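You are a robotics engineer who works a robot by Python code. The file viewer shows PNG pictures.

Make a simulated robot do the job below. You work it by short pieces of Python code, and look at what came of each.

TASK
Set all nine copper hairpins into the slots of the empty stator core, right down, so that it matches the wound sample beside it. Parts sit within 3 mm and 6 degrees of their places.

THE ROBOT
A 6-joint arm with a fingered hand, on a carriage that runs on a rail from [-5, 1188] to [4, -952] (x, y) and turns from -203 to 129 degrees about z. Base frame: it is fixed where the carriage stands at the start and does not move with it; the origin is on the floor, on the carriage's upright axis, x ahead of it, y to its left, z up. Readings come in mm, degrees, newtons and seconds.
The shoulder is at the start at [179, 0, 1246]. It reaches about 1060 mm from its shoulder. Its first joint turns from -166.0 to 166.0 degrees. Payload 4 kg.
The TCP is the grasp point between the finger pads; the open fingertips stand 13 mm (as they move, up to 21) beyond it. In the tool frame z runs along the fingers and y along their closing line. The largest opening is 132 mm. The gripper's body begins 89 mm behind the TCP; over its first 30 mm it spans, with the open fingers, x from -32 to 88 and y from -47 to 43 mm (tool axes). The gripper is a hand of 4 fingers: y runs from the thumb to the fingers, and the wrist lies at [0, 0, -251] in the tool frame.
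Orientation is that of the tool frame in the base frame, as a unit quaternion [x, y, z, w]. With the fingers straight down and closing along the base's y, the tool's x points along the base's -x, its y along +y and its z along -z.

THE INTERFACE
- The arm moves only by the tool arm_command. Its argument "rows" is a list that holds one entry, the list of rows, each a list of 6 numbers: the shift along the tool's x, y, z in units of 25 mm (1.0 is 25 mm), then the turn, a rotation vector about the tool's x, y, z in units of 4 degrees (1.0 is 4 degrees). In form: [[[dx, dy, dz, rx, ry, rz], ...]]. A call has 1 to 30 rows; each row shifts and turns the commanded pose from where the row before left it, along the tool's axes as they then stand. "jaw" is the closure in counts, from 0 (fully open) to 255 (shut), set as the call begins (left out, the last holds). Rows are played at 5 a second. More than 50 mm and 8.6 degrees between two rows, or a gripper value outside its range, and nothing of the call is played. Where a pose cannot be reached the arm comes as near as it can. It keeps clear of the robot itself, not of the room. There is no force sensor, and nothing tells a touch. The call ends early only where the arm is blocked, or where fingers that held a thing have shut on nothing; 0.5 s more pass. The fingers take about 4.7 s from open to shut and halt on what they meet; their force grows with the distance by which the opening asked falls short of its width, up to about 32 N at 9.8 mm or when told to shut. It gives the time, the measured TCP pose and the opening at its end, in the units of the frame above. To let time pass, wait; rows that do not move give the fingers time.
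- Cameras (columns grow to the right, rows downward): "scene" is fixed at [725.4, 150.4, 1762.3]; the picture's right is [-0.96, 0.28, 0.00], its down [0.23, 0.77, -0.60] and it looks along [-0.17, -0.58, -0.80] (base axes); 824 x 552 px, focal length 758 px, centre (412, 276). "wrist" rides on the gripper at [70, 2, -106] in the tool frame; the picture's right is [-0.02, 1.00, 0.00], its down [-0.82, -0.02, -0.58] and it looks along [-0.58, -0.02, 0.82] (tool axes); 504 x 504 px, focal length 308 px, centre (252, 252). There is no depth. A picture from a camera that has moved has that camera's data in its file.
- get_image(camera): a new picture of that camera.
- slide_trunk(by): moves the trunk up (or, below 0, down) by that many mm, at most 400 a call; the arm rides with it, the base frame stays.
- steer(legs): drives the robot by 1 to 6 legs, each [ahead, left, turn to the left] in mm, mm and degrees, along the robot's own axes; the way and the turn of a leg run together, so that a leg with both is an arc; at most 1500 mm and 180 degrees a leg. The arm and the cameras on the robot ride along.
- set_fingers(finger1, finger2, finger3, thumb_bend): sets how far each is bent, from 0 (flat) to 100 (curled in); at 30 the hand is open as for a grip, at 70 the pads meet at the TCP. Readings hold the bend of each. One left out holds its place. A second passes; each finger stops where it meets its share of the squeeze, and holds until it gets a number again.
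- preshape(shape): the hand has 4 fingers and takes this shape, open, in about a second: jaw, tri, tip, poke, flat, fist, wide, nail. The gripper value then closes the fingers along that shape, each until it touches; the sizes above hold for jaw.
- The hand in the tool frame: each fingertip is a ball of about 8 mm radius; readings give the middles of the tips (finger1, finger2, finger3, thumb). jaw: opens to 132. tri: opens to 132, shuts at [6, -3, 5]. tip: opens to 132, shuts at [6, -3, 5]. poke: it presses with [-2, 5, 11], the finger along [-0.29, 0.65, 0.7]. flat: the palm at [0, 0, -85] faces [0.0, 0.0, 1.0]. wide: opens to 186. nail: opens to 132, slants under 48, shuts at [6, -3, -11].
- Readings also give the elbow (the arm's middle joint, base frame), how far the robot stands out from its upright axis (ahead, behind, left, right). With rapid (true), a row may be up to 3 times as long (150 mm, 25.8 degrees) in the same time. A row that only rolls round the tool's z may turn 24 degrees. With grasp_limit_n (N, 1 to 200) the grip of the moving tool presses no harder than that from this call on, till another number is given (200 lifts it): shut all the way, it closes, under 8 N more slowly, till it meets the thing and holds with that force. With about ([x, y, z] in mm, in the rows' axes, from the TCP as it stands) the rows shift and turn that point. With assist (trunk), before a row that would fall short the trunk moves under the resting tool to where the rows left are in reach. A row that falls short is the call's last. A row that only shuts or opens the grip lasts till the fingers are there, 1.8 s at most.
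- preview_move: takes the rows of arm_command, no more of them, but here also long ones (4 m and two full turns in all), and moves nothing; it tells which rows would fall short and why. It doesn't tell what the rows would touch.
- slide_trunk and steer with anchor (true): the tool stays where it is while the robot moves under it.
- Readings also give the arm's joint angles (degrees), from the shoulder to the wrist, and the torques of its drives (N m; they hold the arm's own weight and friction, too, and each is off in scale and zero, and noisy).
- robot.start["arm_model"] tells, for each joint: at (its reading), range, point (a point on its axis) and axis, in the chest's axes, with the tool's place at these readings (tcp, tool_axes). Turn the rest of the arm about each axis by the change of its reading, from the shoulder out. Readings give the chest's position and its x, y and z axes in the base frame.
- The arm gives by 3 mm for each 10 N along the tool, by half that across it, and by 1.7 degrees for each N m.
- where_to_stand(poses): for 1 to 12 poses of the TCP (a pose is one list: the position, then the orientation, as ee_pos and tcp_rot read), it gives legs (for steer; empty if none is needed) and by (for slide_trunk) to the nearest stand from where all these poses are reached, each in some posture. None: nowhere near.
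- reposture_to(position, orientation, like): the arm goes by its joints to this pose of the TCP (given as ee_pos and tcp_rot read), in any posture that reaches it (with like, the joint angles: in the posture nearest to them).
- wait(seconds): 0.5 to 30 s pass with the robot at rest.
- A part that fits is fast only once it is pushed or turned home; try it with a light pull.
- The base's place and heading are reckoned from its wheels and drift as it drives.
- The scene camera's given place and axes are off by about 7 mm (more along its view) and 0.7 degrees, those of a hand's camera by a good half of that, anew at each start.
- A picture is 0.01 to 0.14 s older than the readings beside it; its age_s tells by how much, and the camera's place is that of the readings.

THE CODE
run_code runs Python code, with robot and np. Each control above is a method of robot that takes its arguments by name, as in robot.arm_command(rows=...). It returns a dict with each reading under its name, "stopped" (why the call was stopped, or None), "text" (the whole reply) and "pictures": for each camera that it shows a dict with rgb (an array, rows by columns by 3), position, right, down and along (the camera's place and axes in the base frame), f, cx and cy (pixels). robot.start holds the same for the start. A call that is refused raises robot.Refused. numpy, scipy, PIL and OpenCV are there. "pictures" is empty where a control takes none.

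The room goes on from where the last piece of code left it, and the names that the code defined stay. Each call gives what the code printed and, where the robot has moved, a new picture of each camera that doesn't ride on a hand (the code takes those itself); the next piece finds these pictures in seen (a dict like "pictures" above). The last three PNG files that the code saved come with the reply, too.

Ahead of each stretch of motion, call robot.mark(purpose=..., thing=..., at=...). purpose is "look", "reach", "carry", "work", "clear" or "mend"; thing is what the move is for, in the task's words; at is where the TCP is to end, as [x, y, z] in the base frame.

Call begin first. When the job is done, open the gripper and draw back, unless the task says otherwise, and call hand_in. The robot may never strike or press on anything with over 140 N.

Request:
begin()

```text
The code runs in /workdir/runs/start0.
time: 0.0
ee_pos: [236.5, -426.7, 1155.8]
tcp_rot: [0.0, 1.0, 0.001, 0.0]
grip_width: 131.8
shape: jaw
bend: [30.0, 30.0, 30.0, 30.0]
fingertips: [[18.2, 74.0, 4.4], [-17.7, 73.9, 5.2], [-18.5, -74.5, 4.4], [18.3, -74.0, 5.0]]
joint angles: [82.3, 13.6, 0.0, 122.0, 0.0, 44.3, -172.3]
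joint torques: [-0.65, -11.41, -0.54, -5.97, -0.06, 0.05, 0.04]
elbow: [196.8, -135.8, 1646.1]
trunk travel left (down, up): [-560.0, 68.0]
robot x, y, heading: [-0.7, -1.3, -0.2]
stands out: [283.0, 300.0, 1419.0, 1182.0]
chest position: [178.8, 0.3, 1245.1]
chest axes: [[1.0, 0.0, 0.0], [0.0, 1.0, 0.0], [0.0, 0.0, 1.0]]
at 0 s; pictures: scene
```

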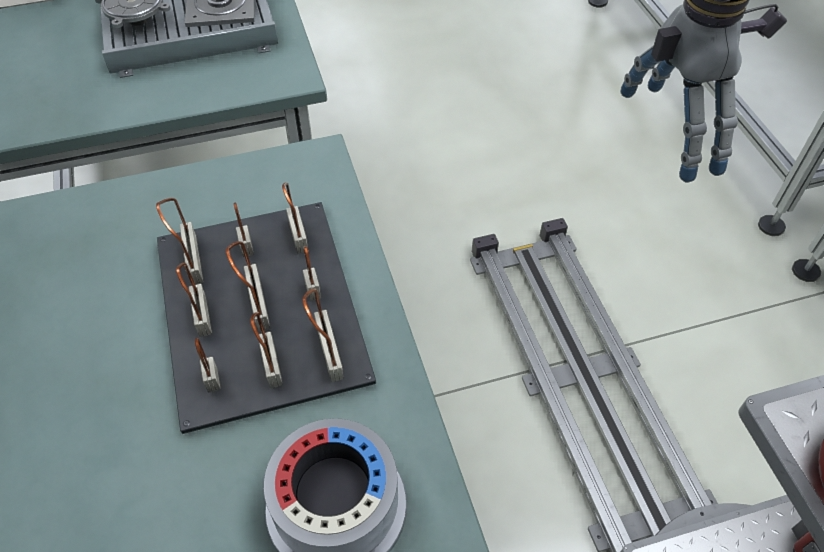

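```python
import json
from PIL import Image
s=robot.start
for k,v in s.items():
    if k!='pictures': print(k, v)
p=s['pictures']
for k in p: print(k,{a:(b if a!='rgb' else b.shape) for a,b in p[k].items()})
im=Image.fromarray(p['scene']['rgb'])
im.crop((130,160,410,440)).resize((1120,1120),Image.BICUBIC).save('a.png')
im.crop((240,400,430,552)).resize((1140,912),Image.BICUBIC).save('b.png')
w=robot.get_image(camera='wrist')
print(w['text'])
Image.fromarray(w['pictures']['wrist']['rgb']).resize((1008,1008),Image.BICUBIC).save('c.png')
print({a:(b if a!='rgb' else b.shape) for a,b in w['pictures']['wrist'].items()})
```

```text
stopped None
text time: 0.0
ee_pos: [236.5, -426.7, 1155.8]
tcp_rot: [0.0, 1.0, 0.001, 0.0]
grip_width: 131.8
shape: jaw
bend: [30.0, 30.0, 30.0, 30.0]
fingertips: [[18.2, 74.0, 4.4], [-17.7, 73.9, 5.2], [-18.5, -74.5, 4.4], [18.3, -74.0, 5.0]]
joint angles: [82.3, 13.6, 0.0, 122.0, 0.0, 44.3, -172.3]
joint torques: [-0.65, -11.41, -0.54, -5.97, -0.06, 0.05, 0.04]
elbow: [196.8, -135.8, 1646.1]
trunk travel left (down, up): [-560.0, 68.0]
robot x, y, heading: [-0.7, -1.3, -0.2]
stands out: [283.0, 300.0, 1419.0, 1182.0]
chest position: [178.8, 0.3, 1245.1]
chest axes: [[1.0, 0.0, 0.0], [0.0, 1.0, 0.0], [0.0, 0.0, 1.0]]
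time 0.0
ee_pos [236.5, -426.7, 1155.8]
tcp_rot [0.0, 1.0, 0.001, 0.0]
grip_width 131.8
shape jaw
bend [30.0, 30.0, 30.0, 30.0]
fingertips [[18.2, 74.0, 4.4], [-17.7, 73.9, 5.2], [-18.5, -74.5, 4.4], [18.3, -74.0, 5.0]]
joint angles [82.3, 13.6, 0.0, 122.0, 0.0, 44.3, -172.3]
joint torques [-0.65, -11.41, -0.54, -5.97, -0.06, 0.05, 0.04]
elbow [196.8, -135.8, 1646.1]
trunk travel left (down, up) [-560.0, 68.0]
robot x, y, heading [-0.7, -1.3, -0.2]
stands out [283.0, 300.0, 1419.0, 1182.0]
chest position [178.8, 0.3, 1245.1]
chest axes [[1.0, 0.0, 0.0], [0.0, 1.0, 0.0], [0.0, 0.0, 1.0]]
arm_model {'at': [82.31, 13.62, 0.0, 122.04, -0.05, 44.3, -172.3], 'range': [[-164.0, 164.0], [-84.0, 118.0], [0.0, 0.0], [2.0, 147.0], [-164.0, 164.0], [-115.0, 115.0], [-172.0, 172.0]], 'point': [[0.0, 0.0, -162.5], [0.0, 0.0, 0.0], [4.0, -29.7, 123.6], [18.6, -137.5, 402.7], [33.7, -249.2, 344.6], [57.6, -426.3, 161.7], [57.6, -426.4, 91.7]], 'axis': [[0.0, 0.0, -1.0], [0.991, 0.1339, 0.0], [0.0, 0.0, 0.0], [0.991, 0.1339, 0.0], [0.0936, -0.6927, -0.7152], [0.9909, 0.1345, -0.0006], [-0.0005, -0.0009, -1.0]], 'slides': [False, False, False, False, False, False, False], 'tcp': [57.5, -426.5, -89.6], 'tool_axes': [[-1.0, -0.0004, 0.0005], [-0.0004, 1.0, -0.0009], [-0.0005, -0.0009, -1.0]]}
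scene {'position': array([ 725.4,  150.4, 1762.3]), 'right': array([-0.9594,  0.2819,  0.    ]), 'down': array([ 0.2252,  0.7665, -0.6015]), 'along': array([-0.1696, -0.5771, -0.7989]), 'f': 758.3, 'cx': 412.0, 'cy': 276.0, 'age_s': 0.051, 'rgb': (552, 824, 3)}
wrist {'position': array([ 167. , -424.8, 1262.3]), 'right': array([ 0.0241,  0.9997, -0.0011]), 'down': array([ 0.8167, -0.019 ,  0.5767]), 'along': array([ 0.5765, -0.0148, -0.8169]), 'f': 308.2, 'cx': 252.0, 'cy': 252.0, 'age_s': 0.031, 'rgb': (504, 504, 3)}
taken
{'position': array([ 167. , -424.8, 1262.3]), 'right': array([ 0.0241,  0.9997, -0.0011]), 'down': array([ 0.8167, -0.019 ,  0.5767]), 'along': array([ 0.5765, -0.0148, -0.8169]), 'f': 308.2, 'cx': 252.0, 'cy': 252.0, 'age_s': 0.031, 'rgb': (504, 504, 3)}
at 0 s; pictures: a.png, b.png, c.png
```

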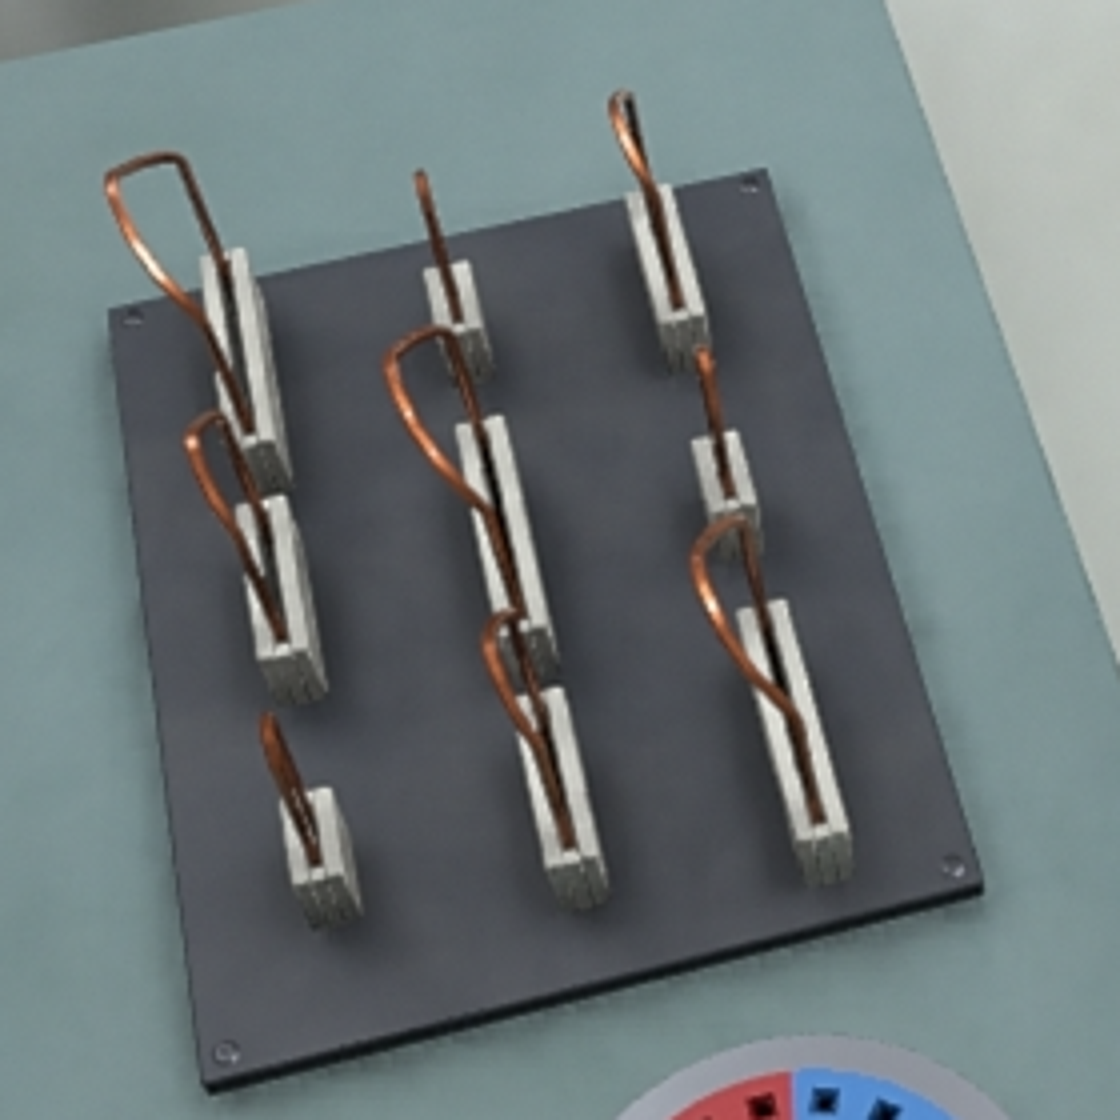

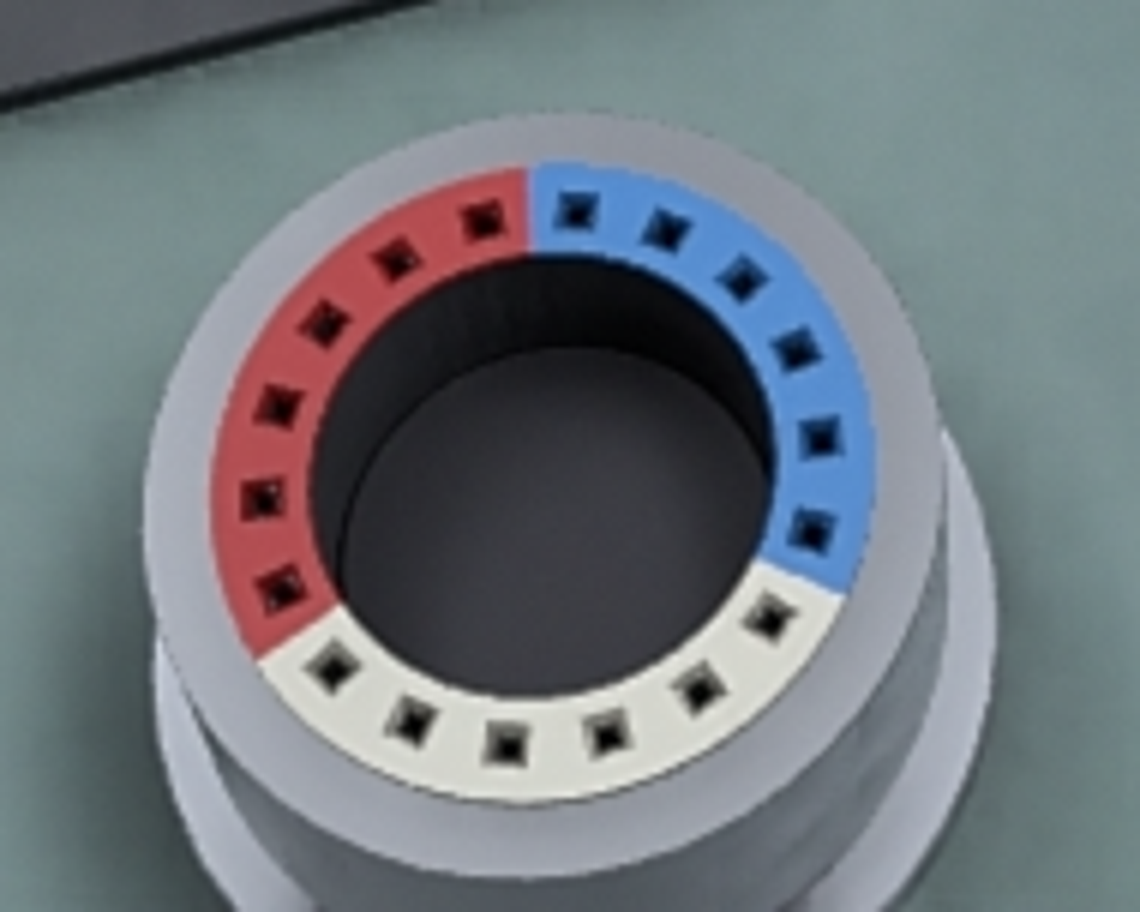

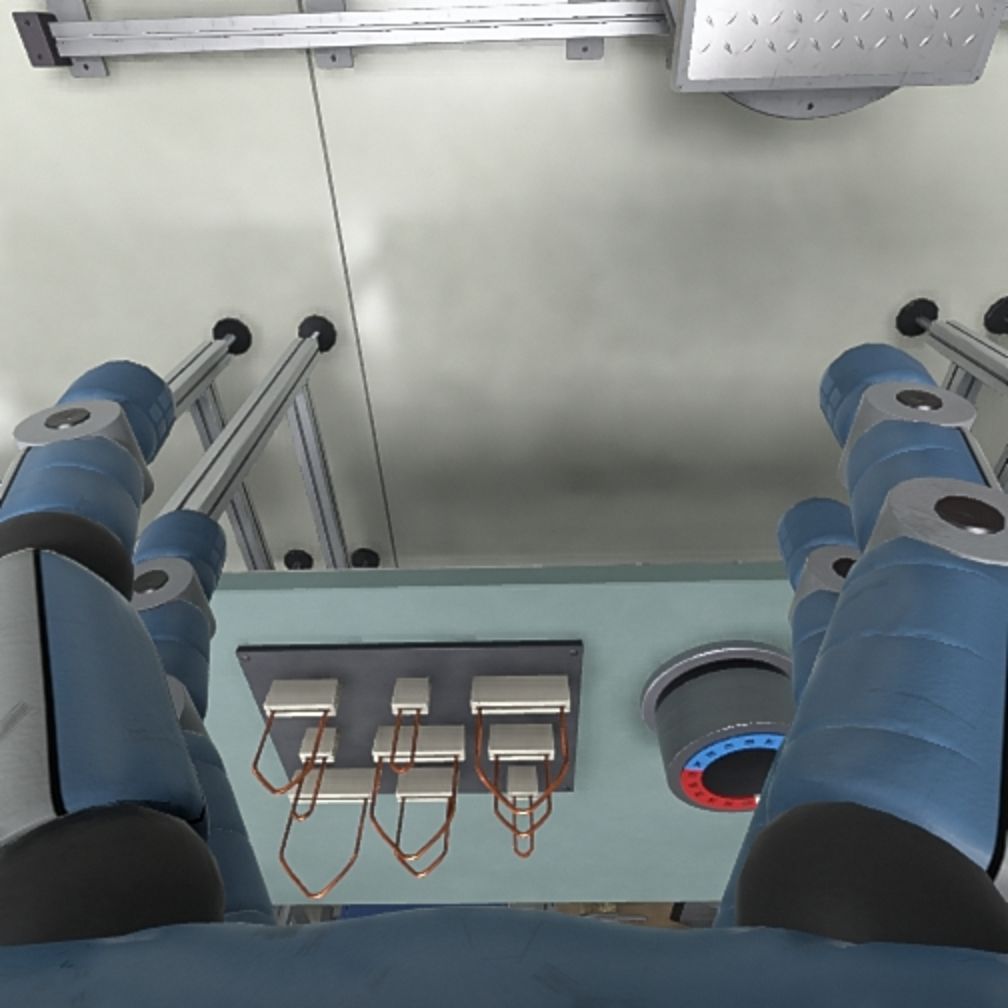

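```python
import cv2, pickle
from scipy.spatial.transform import Rotation as Rot
from scipy.optimize import least_squares
np.set_printoptions(precision=2,suppress=True,linewidth=160)
S0=s['pictures']['scene']; W0=w['pictures']['wrist']
def ray(c,u,v):
    d=np.array(c['along'])+(u-c['cx'])/c['f']*np.array(c['right'])+(v-c['cy'])/c['f']*np.array(c['down'])
    return np.array(c['position']),d/np.linalg.norm(d)
def proj(c,P):
    P=np.atleast_2d(P)-np.array(c['position'])
    z=P@c['along']
    return np.stack([c['cx']+c['f']*(P@c['right'])/z,c['cy']+c['f']*(P@c['down'])/z],-1)
def onz(c,u,v,z):
    o,d=ray(c,u,v); return o+d*(z-o[2])/d[2]
def tri(obs):
    A=np.zeros((3,3));b=np.zeros(3)
    for c,u,v in obs:
        o,d=ray(c,u,v);M=np.eye(3)-np.outer(d,d);A+=M;b+=M@o
    P=np.linalg.solve(A,b)
    return P,[np.round(proj(c,P)[0]-[u,v],1) for c,u,v in obs]
def crop(c,box,k,name=None,grid=0):
    rgb=c['rgb'] if isinstance(c,dict) else c
    im=Image.fromarray(rgb).crop(box).resize(((box[2]-box[0])*k,(box[3]-box[1])*k),Image.BICUBIC)
    if name: im.save(name)
    return im
for a,b in [((321.7,202.2),(237,647)),((376,381),(582,641)),((180.5,431),(575,790))]:
    print(tri([(S0,*a),(W0,b[0]/2,b[1]/2)]))
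# red/blue boundary outer
print(tri([(S0,240+530/6,400+163/6),(W0,679/2,772/2)]))
crop(W0,(110,310,300,460),6,'a.png')
crop(W0,(310,310,410,420),9,'b.png')
print(robot.where_to_stand.__doc__)
```

```text
(array([ 629.6 , -701.13,  843.61]), [array([-0.2, -0.5]), array([ 0.4, -0.3])])
(array([ 629.5 , -357.42,  841.75]), [array([-1.1, -1.3]), array([ 0.9, -0.8])])
(array([ 894.32, -354.64,  844.66]), [array([-0.3, -0.5]), array([ 0.3, -0.2])])
(array([ 711.01, -268.09,  929.95]), [array([-3.2, -3.8]), array([ 2.5, -2. ])])
None
at 0 s; pictures: a.png, b.png
```

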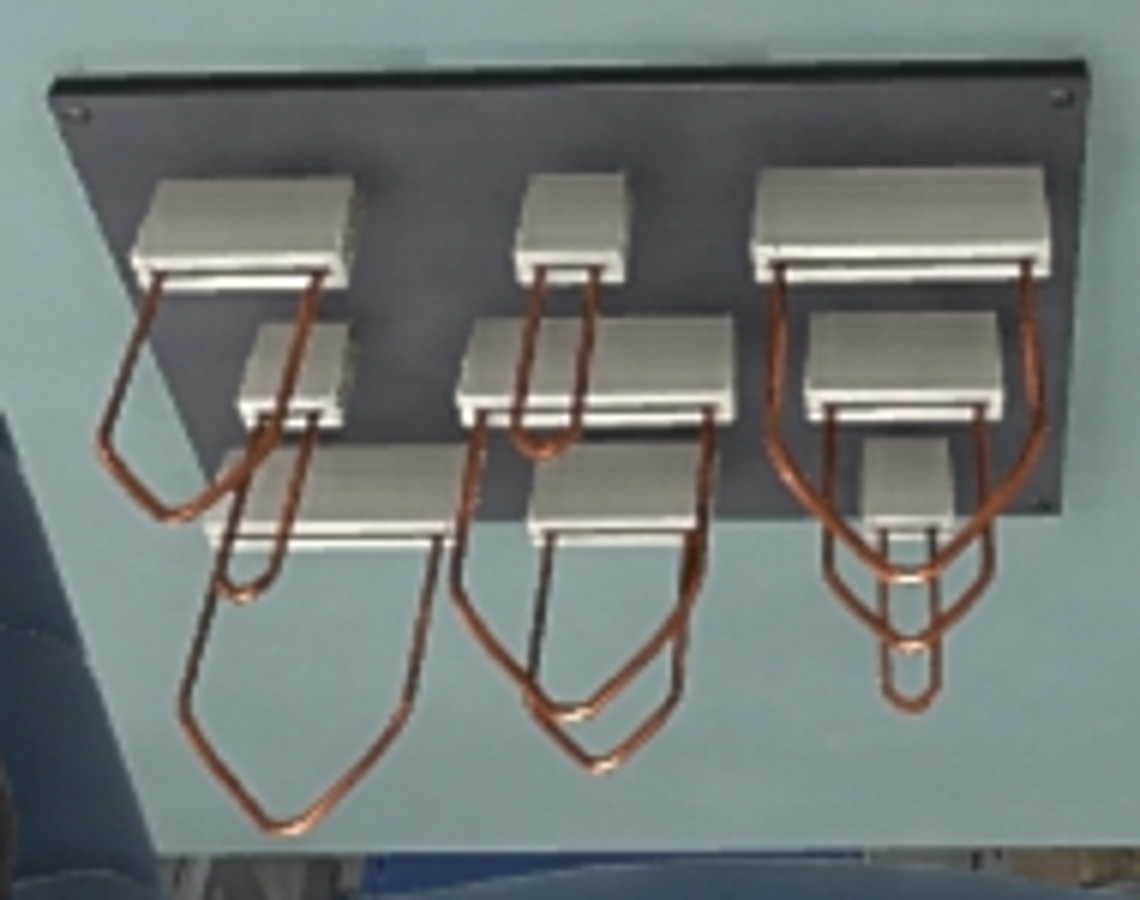

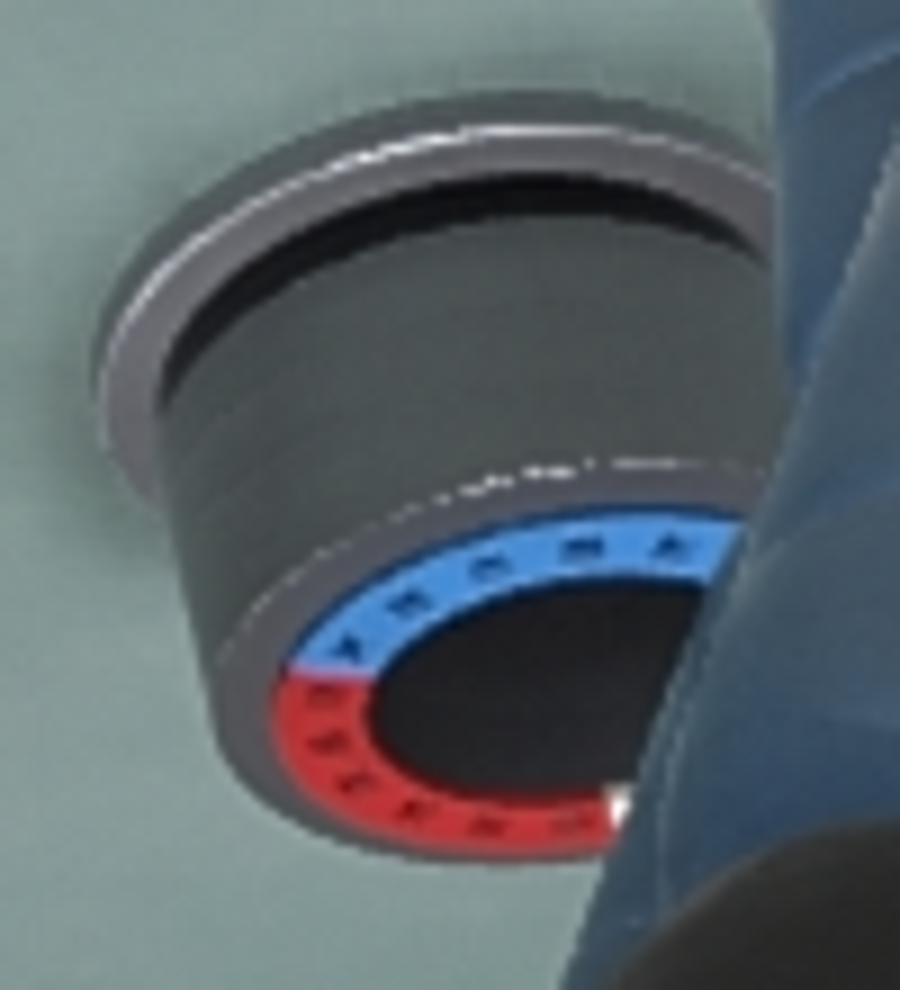

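```python
import time
def Ryaw(yaw):
    a=np.radians(yaw); x=np.array([np.cos(a),np.sin(a),0]); z=np.array([0,0,-1.]); return np.stack([x,np.cross(z,x),z],1)
last=dict(robot.start)
def pose(r=None):
    r=r or last
    return np.array(r['ee_pos'],float),Rot.from_quat(r['tcp_rot']).as_matrix()
def rows_from(p,R,poses):
    rows=[]
    for q,Q in poses:
        rows.append(list(R.T@(q-p)/25)+list(np.degrees(Rot.from_matrix(R.T@Q).as_rotvec())/4)); p,R=q,Q
    return [[float(x) for x in r] for r in rows]
def ease(n):
    if n<4: return np.arange(1,n+1)/n
    wts=np.ones(n); wts[0]=wts[-1]=0.45
    if n>=6: wts[1]=wts[-2]=0.8
    return np.cumsum(wts)/wts.sum()
def line(p,R,q,Q,step=40,rstep=7.5):
    rv=Rot.from_matrix(R.T@Q).as_rotvec(); L=np.linalg.norm(q-p); A=np.degrees(np.linalg.norm(rv))
    n=1
    while True:
        t=ease(n); m=np.max(np.diff(np.r_[0,t]))
        if m*L<=step and m*A<=rstep: break
        n+=1
    return [(p+(q-p)*u,R@Rot.from_rotvec(rv*u).as_matrix()) for u in t]
def brief(r):
    p,R=pose(r)
    print('t',r['time'],'pos',p,'yaw %.2f'%np.degrees(np.arctan2(R[1,0],R[0,0])),'z',np.round(np.degrees(R[:2,2]),2),'grip',r['grip_width'],'stop',r['stopped'],'j',r['joint angles'])
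def play(poses,start=None,**kw):
    global last
    p,R=start or pose()
    last=robot.arm_command(rows=[rows_from(p,R,poses)],**kw); brief(last); return last
def goto(q,Q,step=40,rstep=7.5,**kw):
    p,R=pose(); return play(line(p,R,np.array(q,float),Q,step,rstep),**kw)
V=[]
def snap(tag):
    a=robot.get_image(camera='wrist')['pictures']['wrist']; b=robot.get_image(camera='scene')['pictures']['scene']
    V.append(dict(tag=tag,w=a,s=b,r={k:v for k,v in last.items() if k!='pictures'})); return V[-1]
V.append(dict(tag='start',w=W0,s=S0,r={k:v for k,v in last.items() if k!='pictures'}))
p,R=pose()
ps=line(p,R,np.array([520,-130,1150.]),Ryaw(180))
print(robot.preview_move(rows=[rows_from(p,R,ps)])['text'])
robot.mark(purpose='look',thing='wound sample',at=[520,-130,1150])
play(ps)
print(last['text'], list(last['pictures']))
v=snap('look1')
crop(v['w'],(0,0,504,504),2,'a.png')
```

```text
every row is in reach
fingertips at the last pose, as now bent (base frame): [[502.0, -55.0, 1144.0], [538.0, -55.0, 1144.0], [538.0, -203.0, 1144.0], [502.0, -203.0, 1144.0]]
t 3.0 pos [ 519.9 -128.6 1148.4] yaw 180.00 z [-0.11  0.  ] grip 131.8 stop None j [20.5, 7.1, 0.0, 132.8, -0.3, 40.2, -110.4]
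time: 3.0
ee_pos: [519.9, -128.6, 1148.4]
tcp_rot: [0.0, 1.0, 0.0, -0.001]
grip_width: 131.8
shape: jaw
bend: [30.0, 30.0, 30.0, 30.0]
fingertips: [[18.2, 74.0, 4.4], [-17.7, 73.9, 5.2], [-18.5, -74.5, 4.4], [18.3, -74.0, 5.0]]
joint angles: [20.5, 7.1, 0.0, 132.8, -0.3, 40.2, -110.4]
joint torques: [-0.23, -9.32, -0.51, -5.44, -0.04, 0.02, 0.04]
elbow: [265.2, -31.4, 1662.3]
joints allow a turn about the tool's z of: [280.0, -60.0]
trunk travel left (down, up): [-560.0, 68.0]
robot x, y, heading: [-0.7, -1.3, -0.2]
stands out: [582.0, 300.0, 1419.0, 1182.0]
chest position: [178.9, 0.3, 1245.1]
chest axes: [[1.0, 0.0, 0.0], [0.0, 1.0, 0.0], [0.0, 0.0, 1.0]] []
at 3 s; pictures: scene, a.png
```

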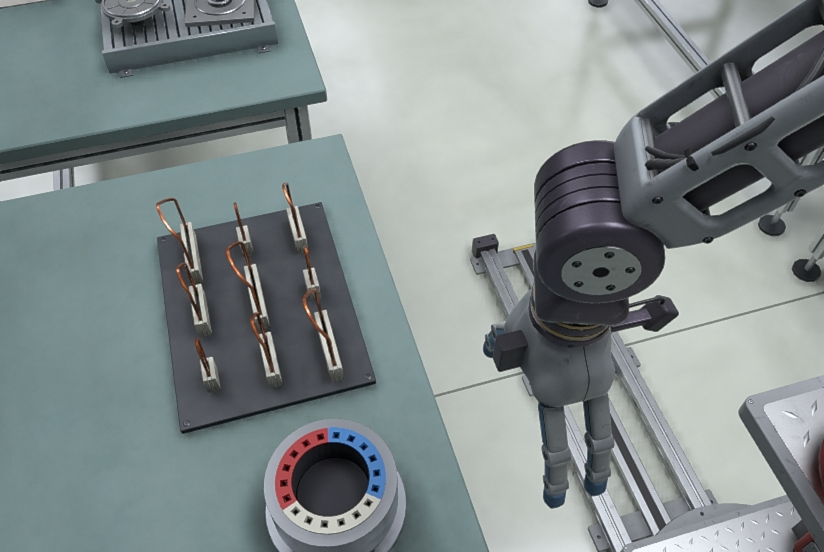

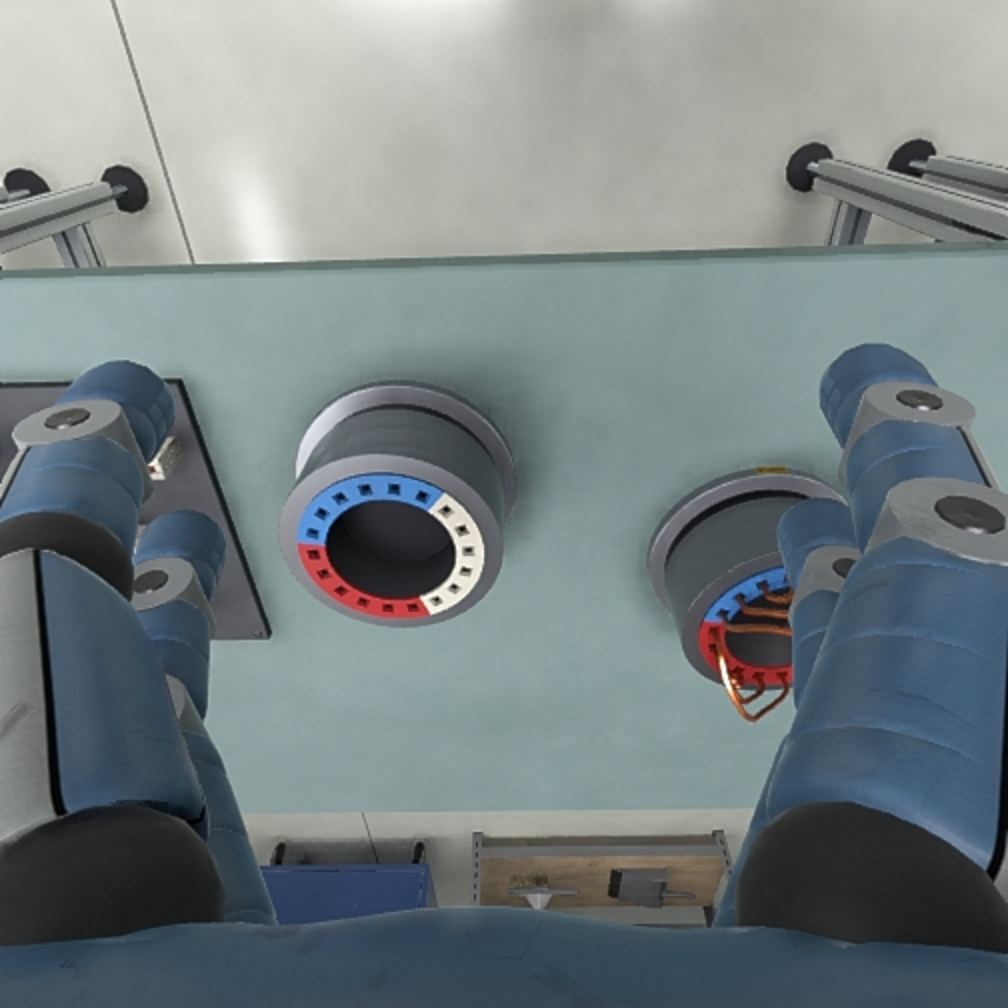

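```python
W1=V[1]['w']
print(tri([(S0,240+530/6,400+163/6),(W1,299/2,543/2)]))
print(tri([(S0,240+256/6,400+662/6),(W1,431/2,615/2)]))
print(tri([(S0,240+846/6,400+597/6),(W1,444/2,492/2)]))
for z in (935,):
    print(onz(W1,700/2,622/2,z),onz(W1,299/2,543/2,z),onz(W1,393/2,548/2,z), onz(W1,775/2,630/2,z))
crop(W1,(315,225,415,370),7,'a.png')
crop(W1,(135,185,265,320),8,'b.png')
```

```text
(array([ 708.48, -269.47,  927.08]), [array([-1.2, -4.3]), array([ 3.9, -1.3])])
(array([ 780.79, -186.16,  924.56]), [array([-2.1, -4.9]), array([ 3.6, -1.7])])
(array([ 671.8 , -167.84,  921.61]), [array([-2.6, -4.5]), array([ 4. , -1.9])])
[785.44   7.3  935.  ] [ 704.32 -271.69  935.  ] [ 710.12 -209.45  935.  ] [795.18  64.23 935.  ]
at 3 s; pictures: a.png, b.png
```

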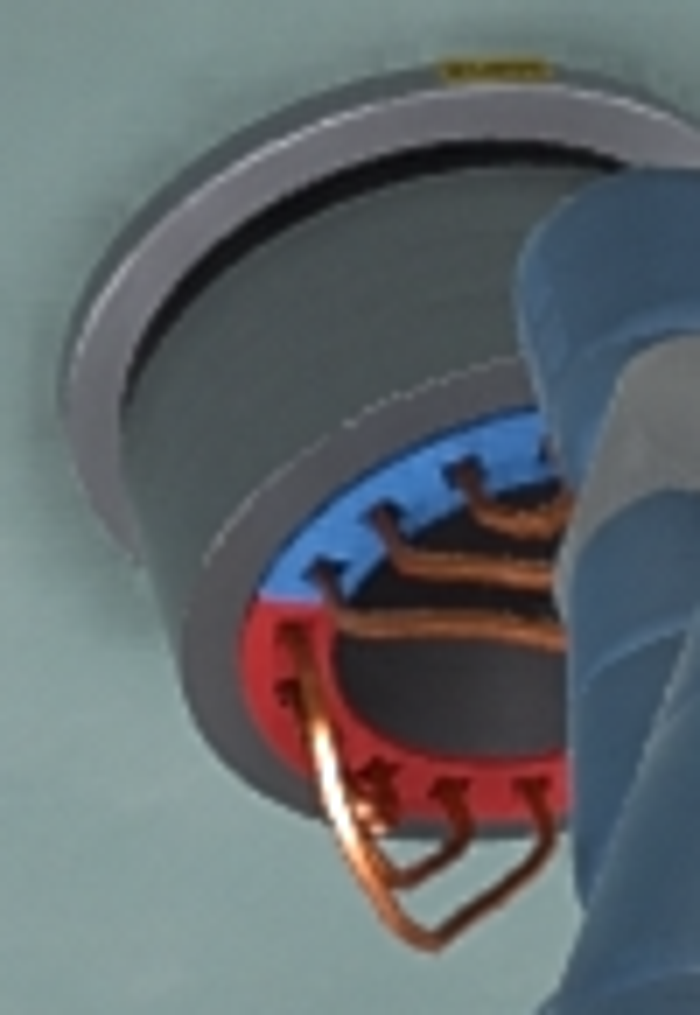

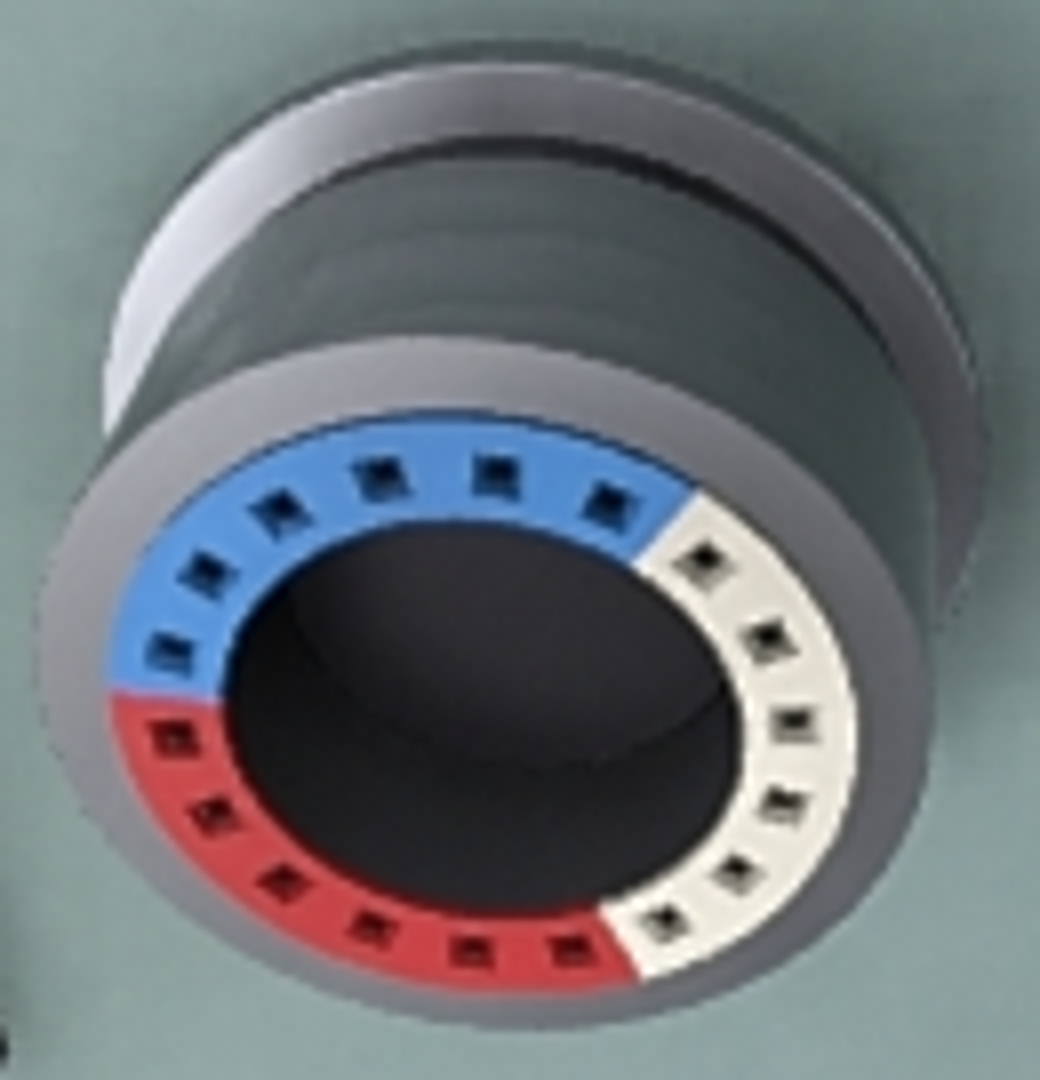

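```python
robot.mark(purpose='look',thing='wound sample',at=[775,95,1090])
p,R=pose()
ps=line(p,R,np.array([775,95,1090.]),Ryaw(90),rstep=8.2)
print(robot.preview_move(rows=[rows_from(p,R,ps)])['text'])
play(ps)
v=snap('look2')
crop(v['w'],(0,0,504,504),2,'a.png')
```

```text
every row is in reach
fingertips at the last pose, as now bent (base frame): [[849.0, 112.0, 1086.0], [849.0, 76.0, 1086.0], [701.0, 76.0, 1085.0], [701.0, 112.0, 1085.0]]
t 6.1 pos [ 774.    94.6 1089.4] yaw 89.68 z [ 0.08 -0.08] grip 131.8 stop None j [-9.0, 37.9, 0.0, 92.8, -0.2, 49.4, 9.4]
at 6 s; pictures: scene, a.png
```

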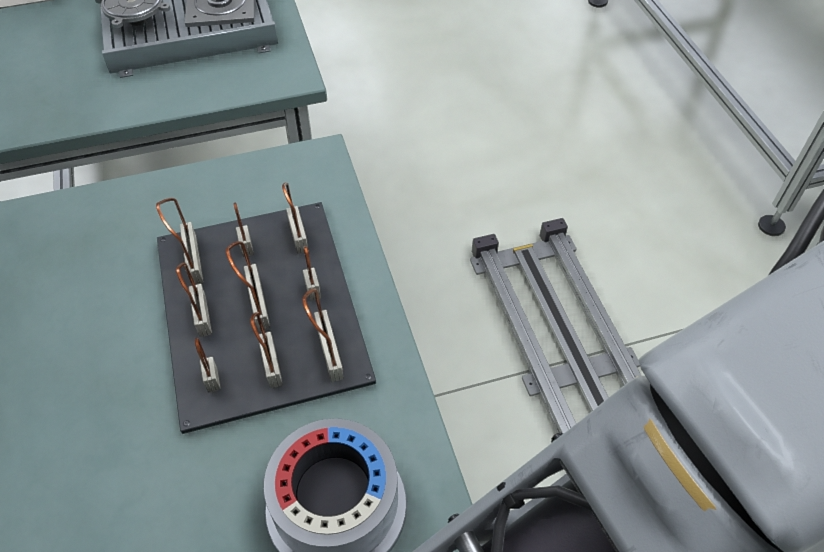

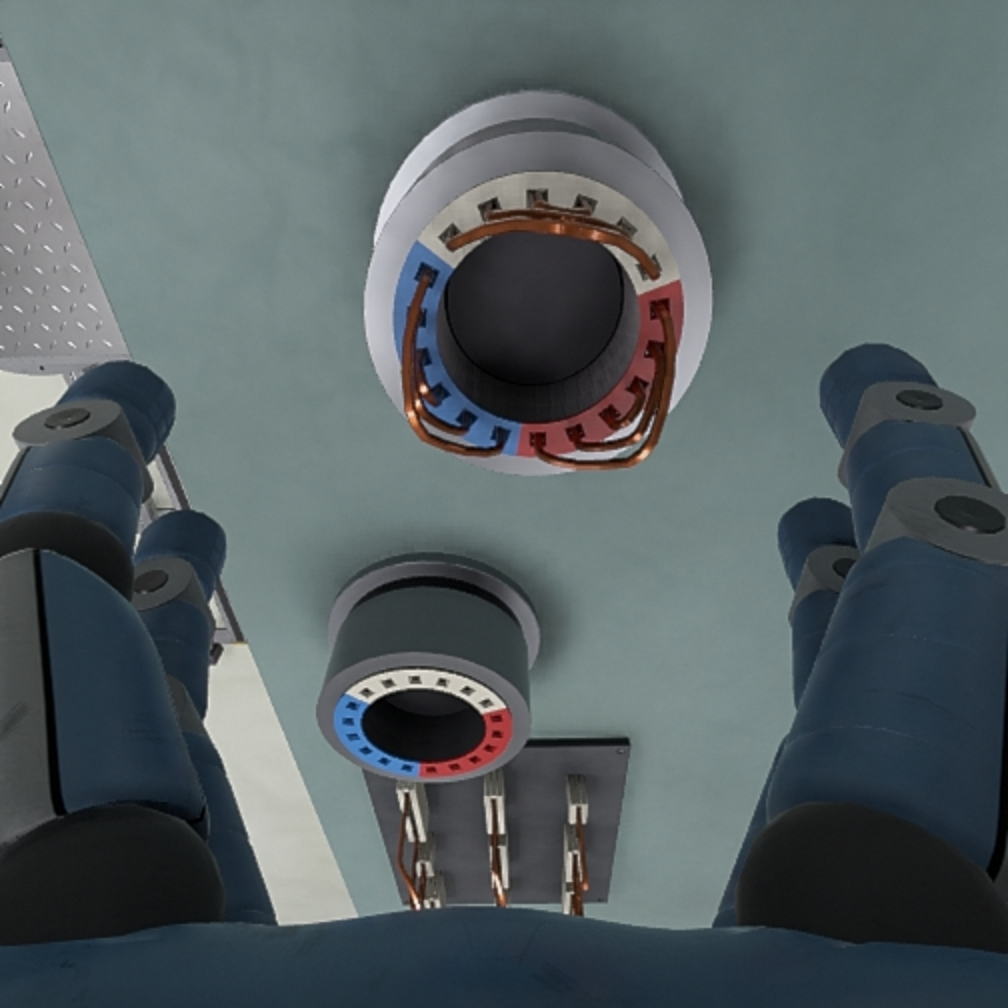

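```python
W2=V[2]['w']
crop(W2,(180,65,360,245),6,'a.png')
crop(W2,(155,320,325,460),6,'b.png')
# noise between repeated pictures
def avg(cam,n=6):
    cs=[robot.get_image(camera=cam)['pictures'][cam] for i in range(n)]
    c=dict(cs[-1]); A=np.stack([x['rgb'].astype(np.float32) for x in cs]); c['F']=A.mean(0); c['rgb']=np.round(c['F']).astype(np.uint8)
    return c,A,cs
c,A,cs=avg('wrist'); print(A.std(0).mean(),[x['position'] for x in cs]); V[2]['w']=W2=c
c,A,cs=avg('scene'); print(A.std(0).mean()); V[2]['s']=c
crop(W2,(180,65,360,245),6,'a.png')
for v in V:
    p,R=pose(v['r']); c=v['w']
    print(R.T@(c['position']-p), np.round(R.T@c['right'],4).tolist(), np.round(R.T@c['down'],4).tolist(), np.round(R.T@c['along'],4).tolist())
```

```text
3.460809 [array([ 776.7,  164.4, 1195.9]), array([ 776.7,  164.4, 1195.9]), array([ 776.7,  164.4, 1195.9]), array([ 776.7,  164.4, 1195.9]), array([ 776.7,  164.4, 1195.9]), array([ 776.7,  164.4, 1195.9])]
0.6633837
[  69.5     2.11 -106.5 ] [-0.0241, 0.9997, 0.0031] [-0.8167, -0.0178, -0.5767] [-0.5765, -0.0164, 0.8169]
[  70.32    1.7  -107.66] [-0.0267, 0.9996, 0.0031] [-0.8162, -0.02, -0.5773] [-0.577, -0.018, 0.8165]
[  69.66    2.46 -106.59] [-0.0248, 0.9998, 0.0022] [-0.8158, -0.019, -0.5779] [-0.5777, -0.0161, 0.8161]
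at 6 s; pictures: b.png, a.png
```

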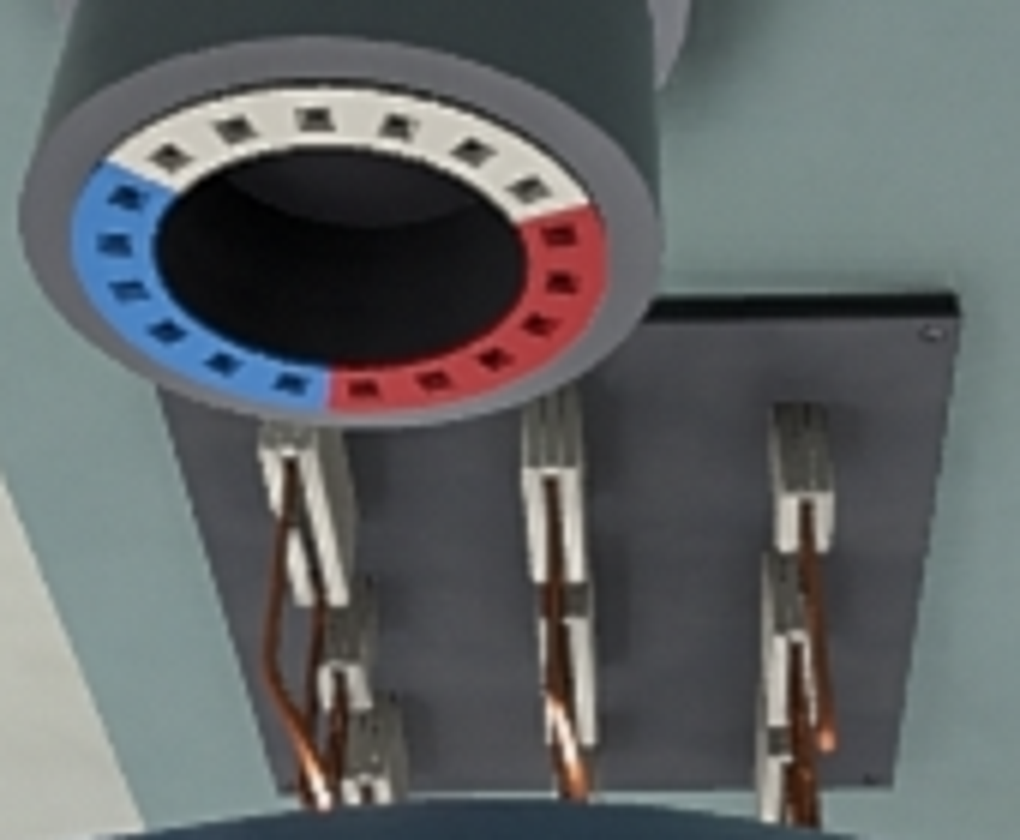

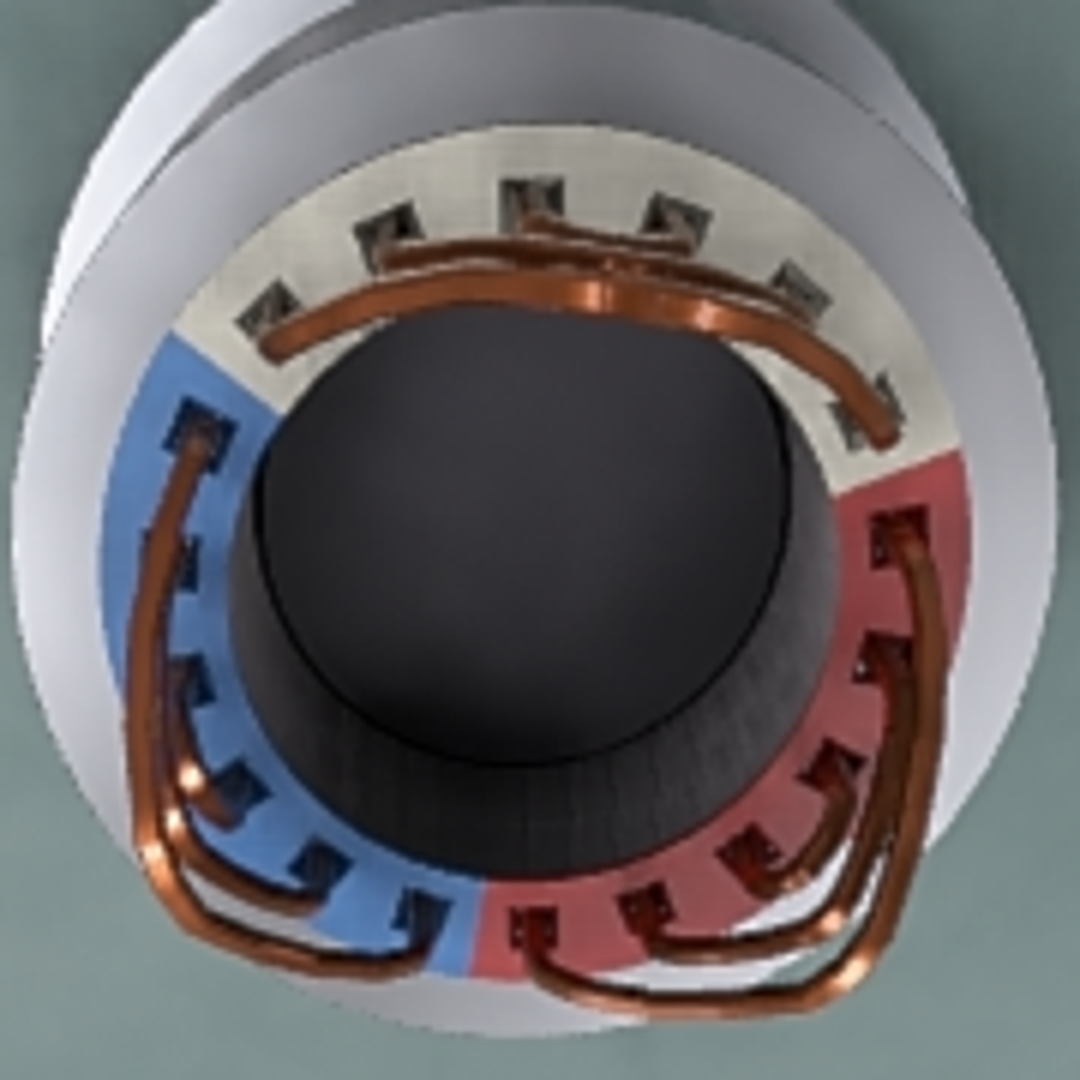

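```python
def snap(tag,n=8):
    a=avg('wrist',n)[0]; b=avg('scene',2)[0]
    V.append(dict(tag=tag,w=a,s=b,r={k:v for k,v in last.items() if k!='pictures'})); return V[-1]
robot.mark(purpose='reach',thing='small copper hairpin',at=[775,-205,1090])
last=robot.steer(legs=[[0,-300,0]]); print(last['text'])
v=snap('drive')
crop(v['w'],(0,0,504,504),2,'a.png')
```

```text
time: 8.2
ee_pos: [774.5, -203.5, 1090.8]
tcp_rot: [0.708, 0.706, 0.0, 0.001]
grip_width: 131.8
shape: jaw
bend: [30.0, 30.0, 30.0, 30.0]
fingertips: [[18.2, 74.0, 4.4], [-17.7, 73.9, 5.2], [-18.5, -74.5, 4.4], [18.3, -74.0, 5.0]]
joint angles: [-9.0, 37.7, 0.0, 92.9, -0.1, 49.3, 9.2]
joint torques: [-1.05, -18.06, 0.11, -6.98, -0.1, 0.09, 0.04]
elbow: [469.8, -252.4, 1556.8]
trunk travel left (down, up): [-560.0, 68.0]
robot x, y, heading: [3.7, -295.3, -0.1]
stands out: [857.0, 300.0, 1716.0, 886.0]
chest position: [179.5, -298.2, 1246.5]
chest axes: [[1.0, -0.0013, 0.0], [0.0013, 1.0, 0.0], [0.0, 0.0, 1.0]]
at 8 s; pictures: scene, a.png
```

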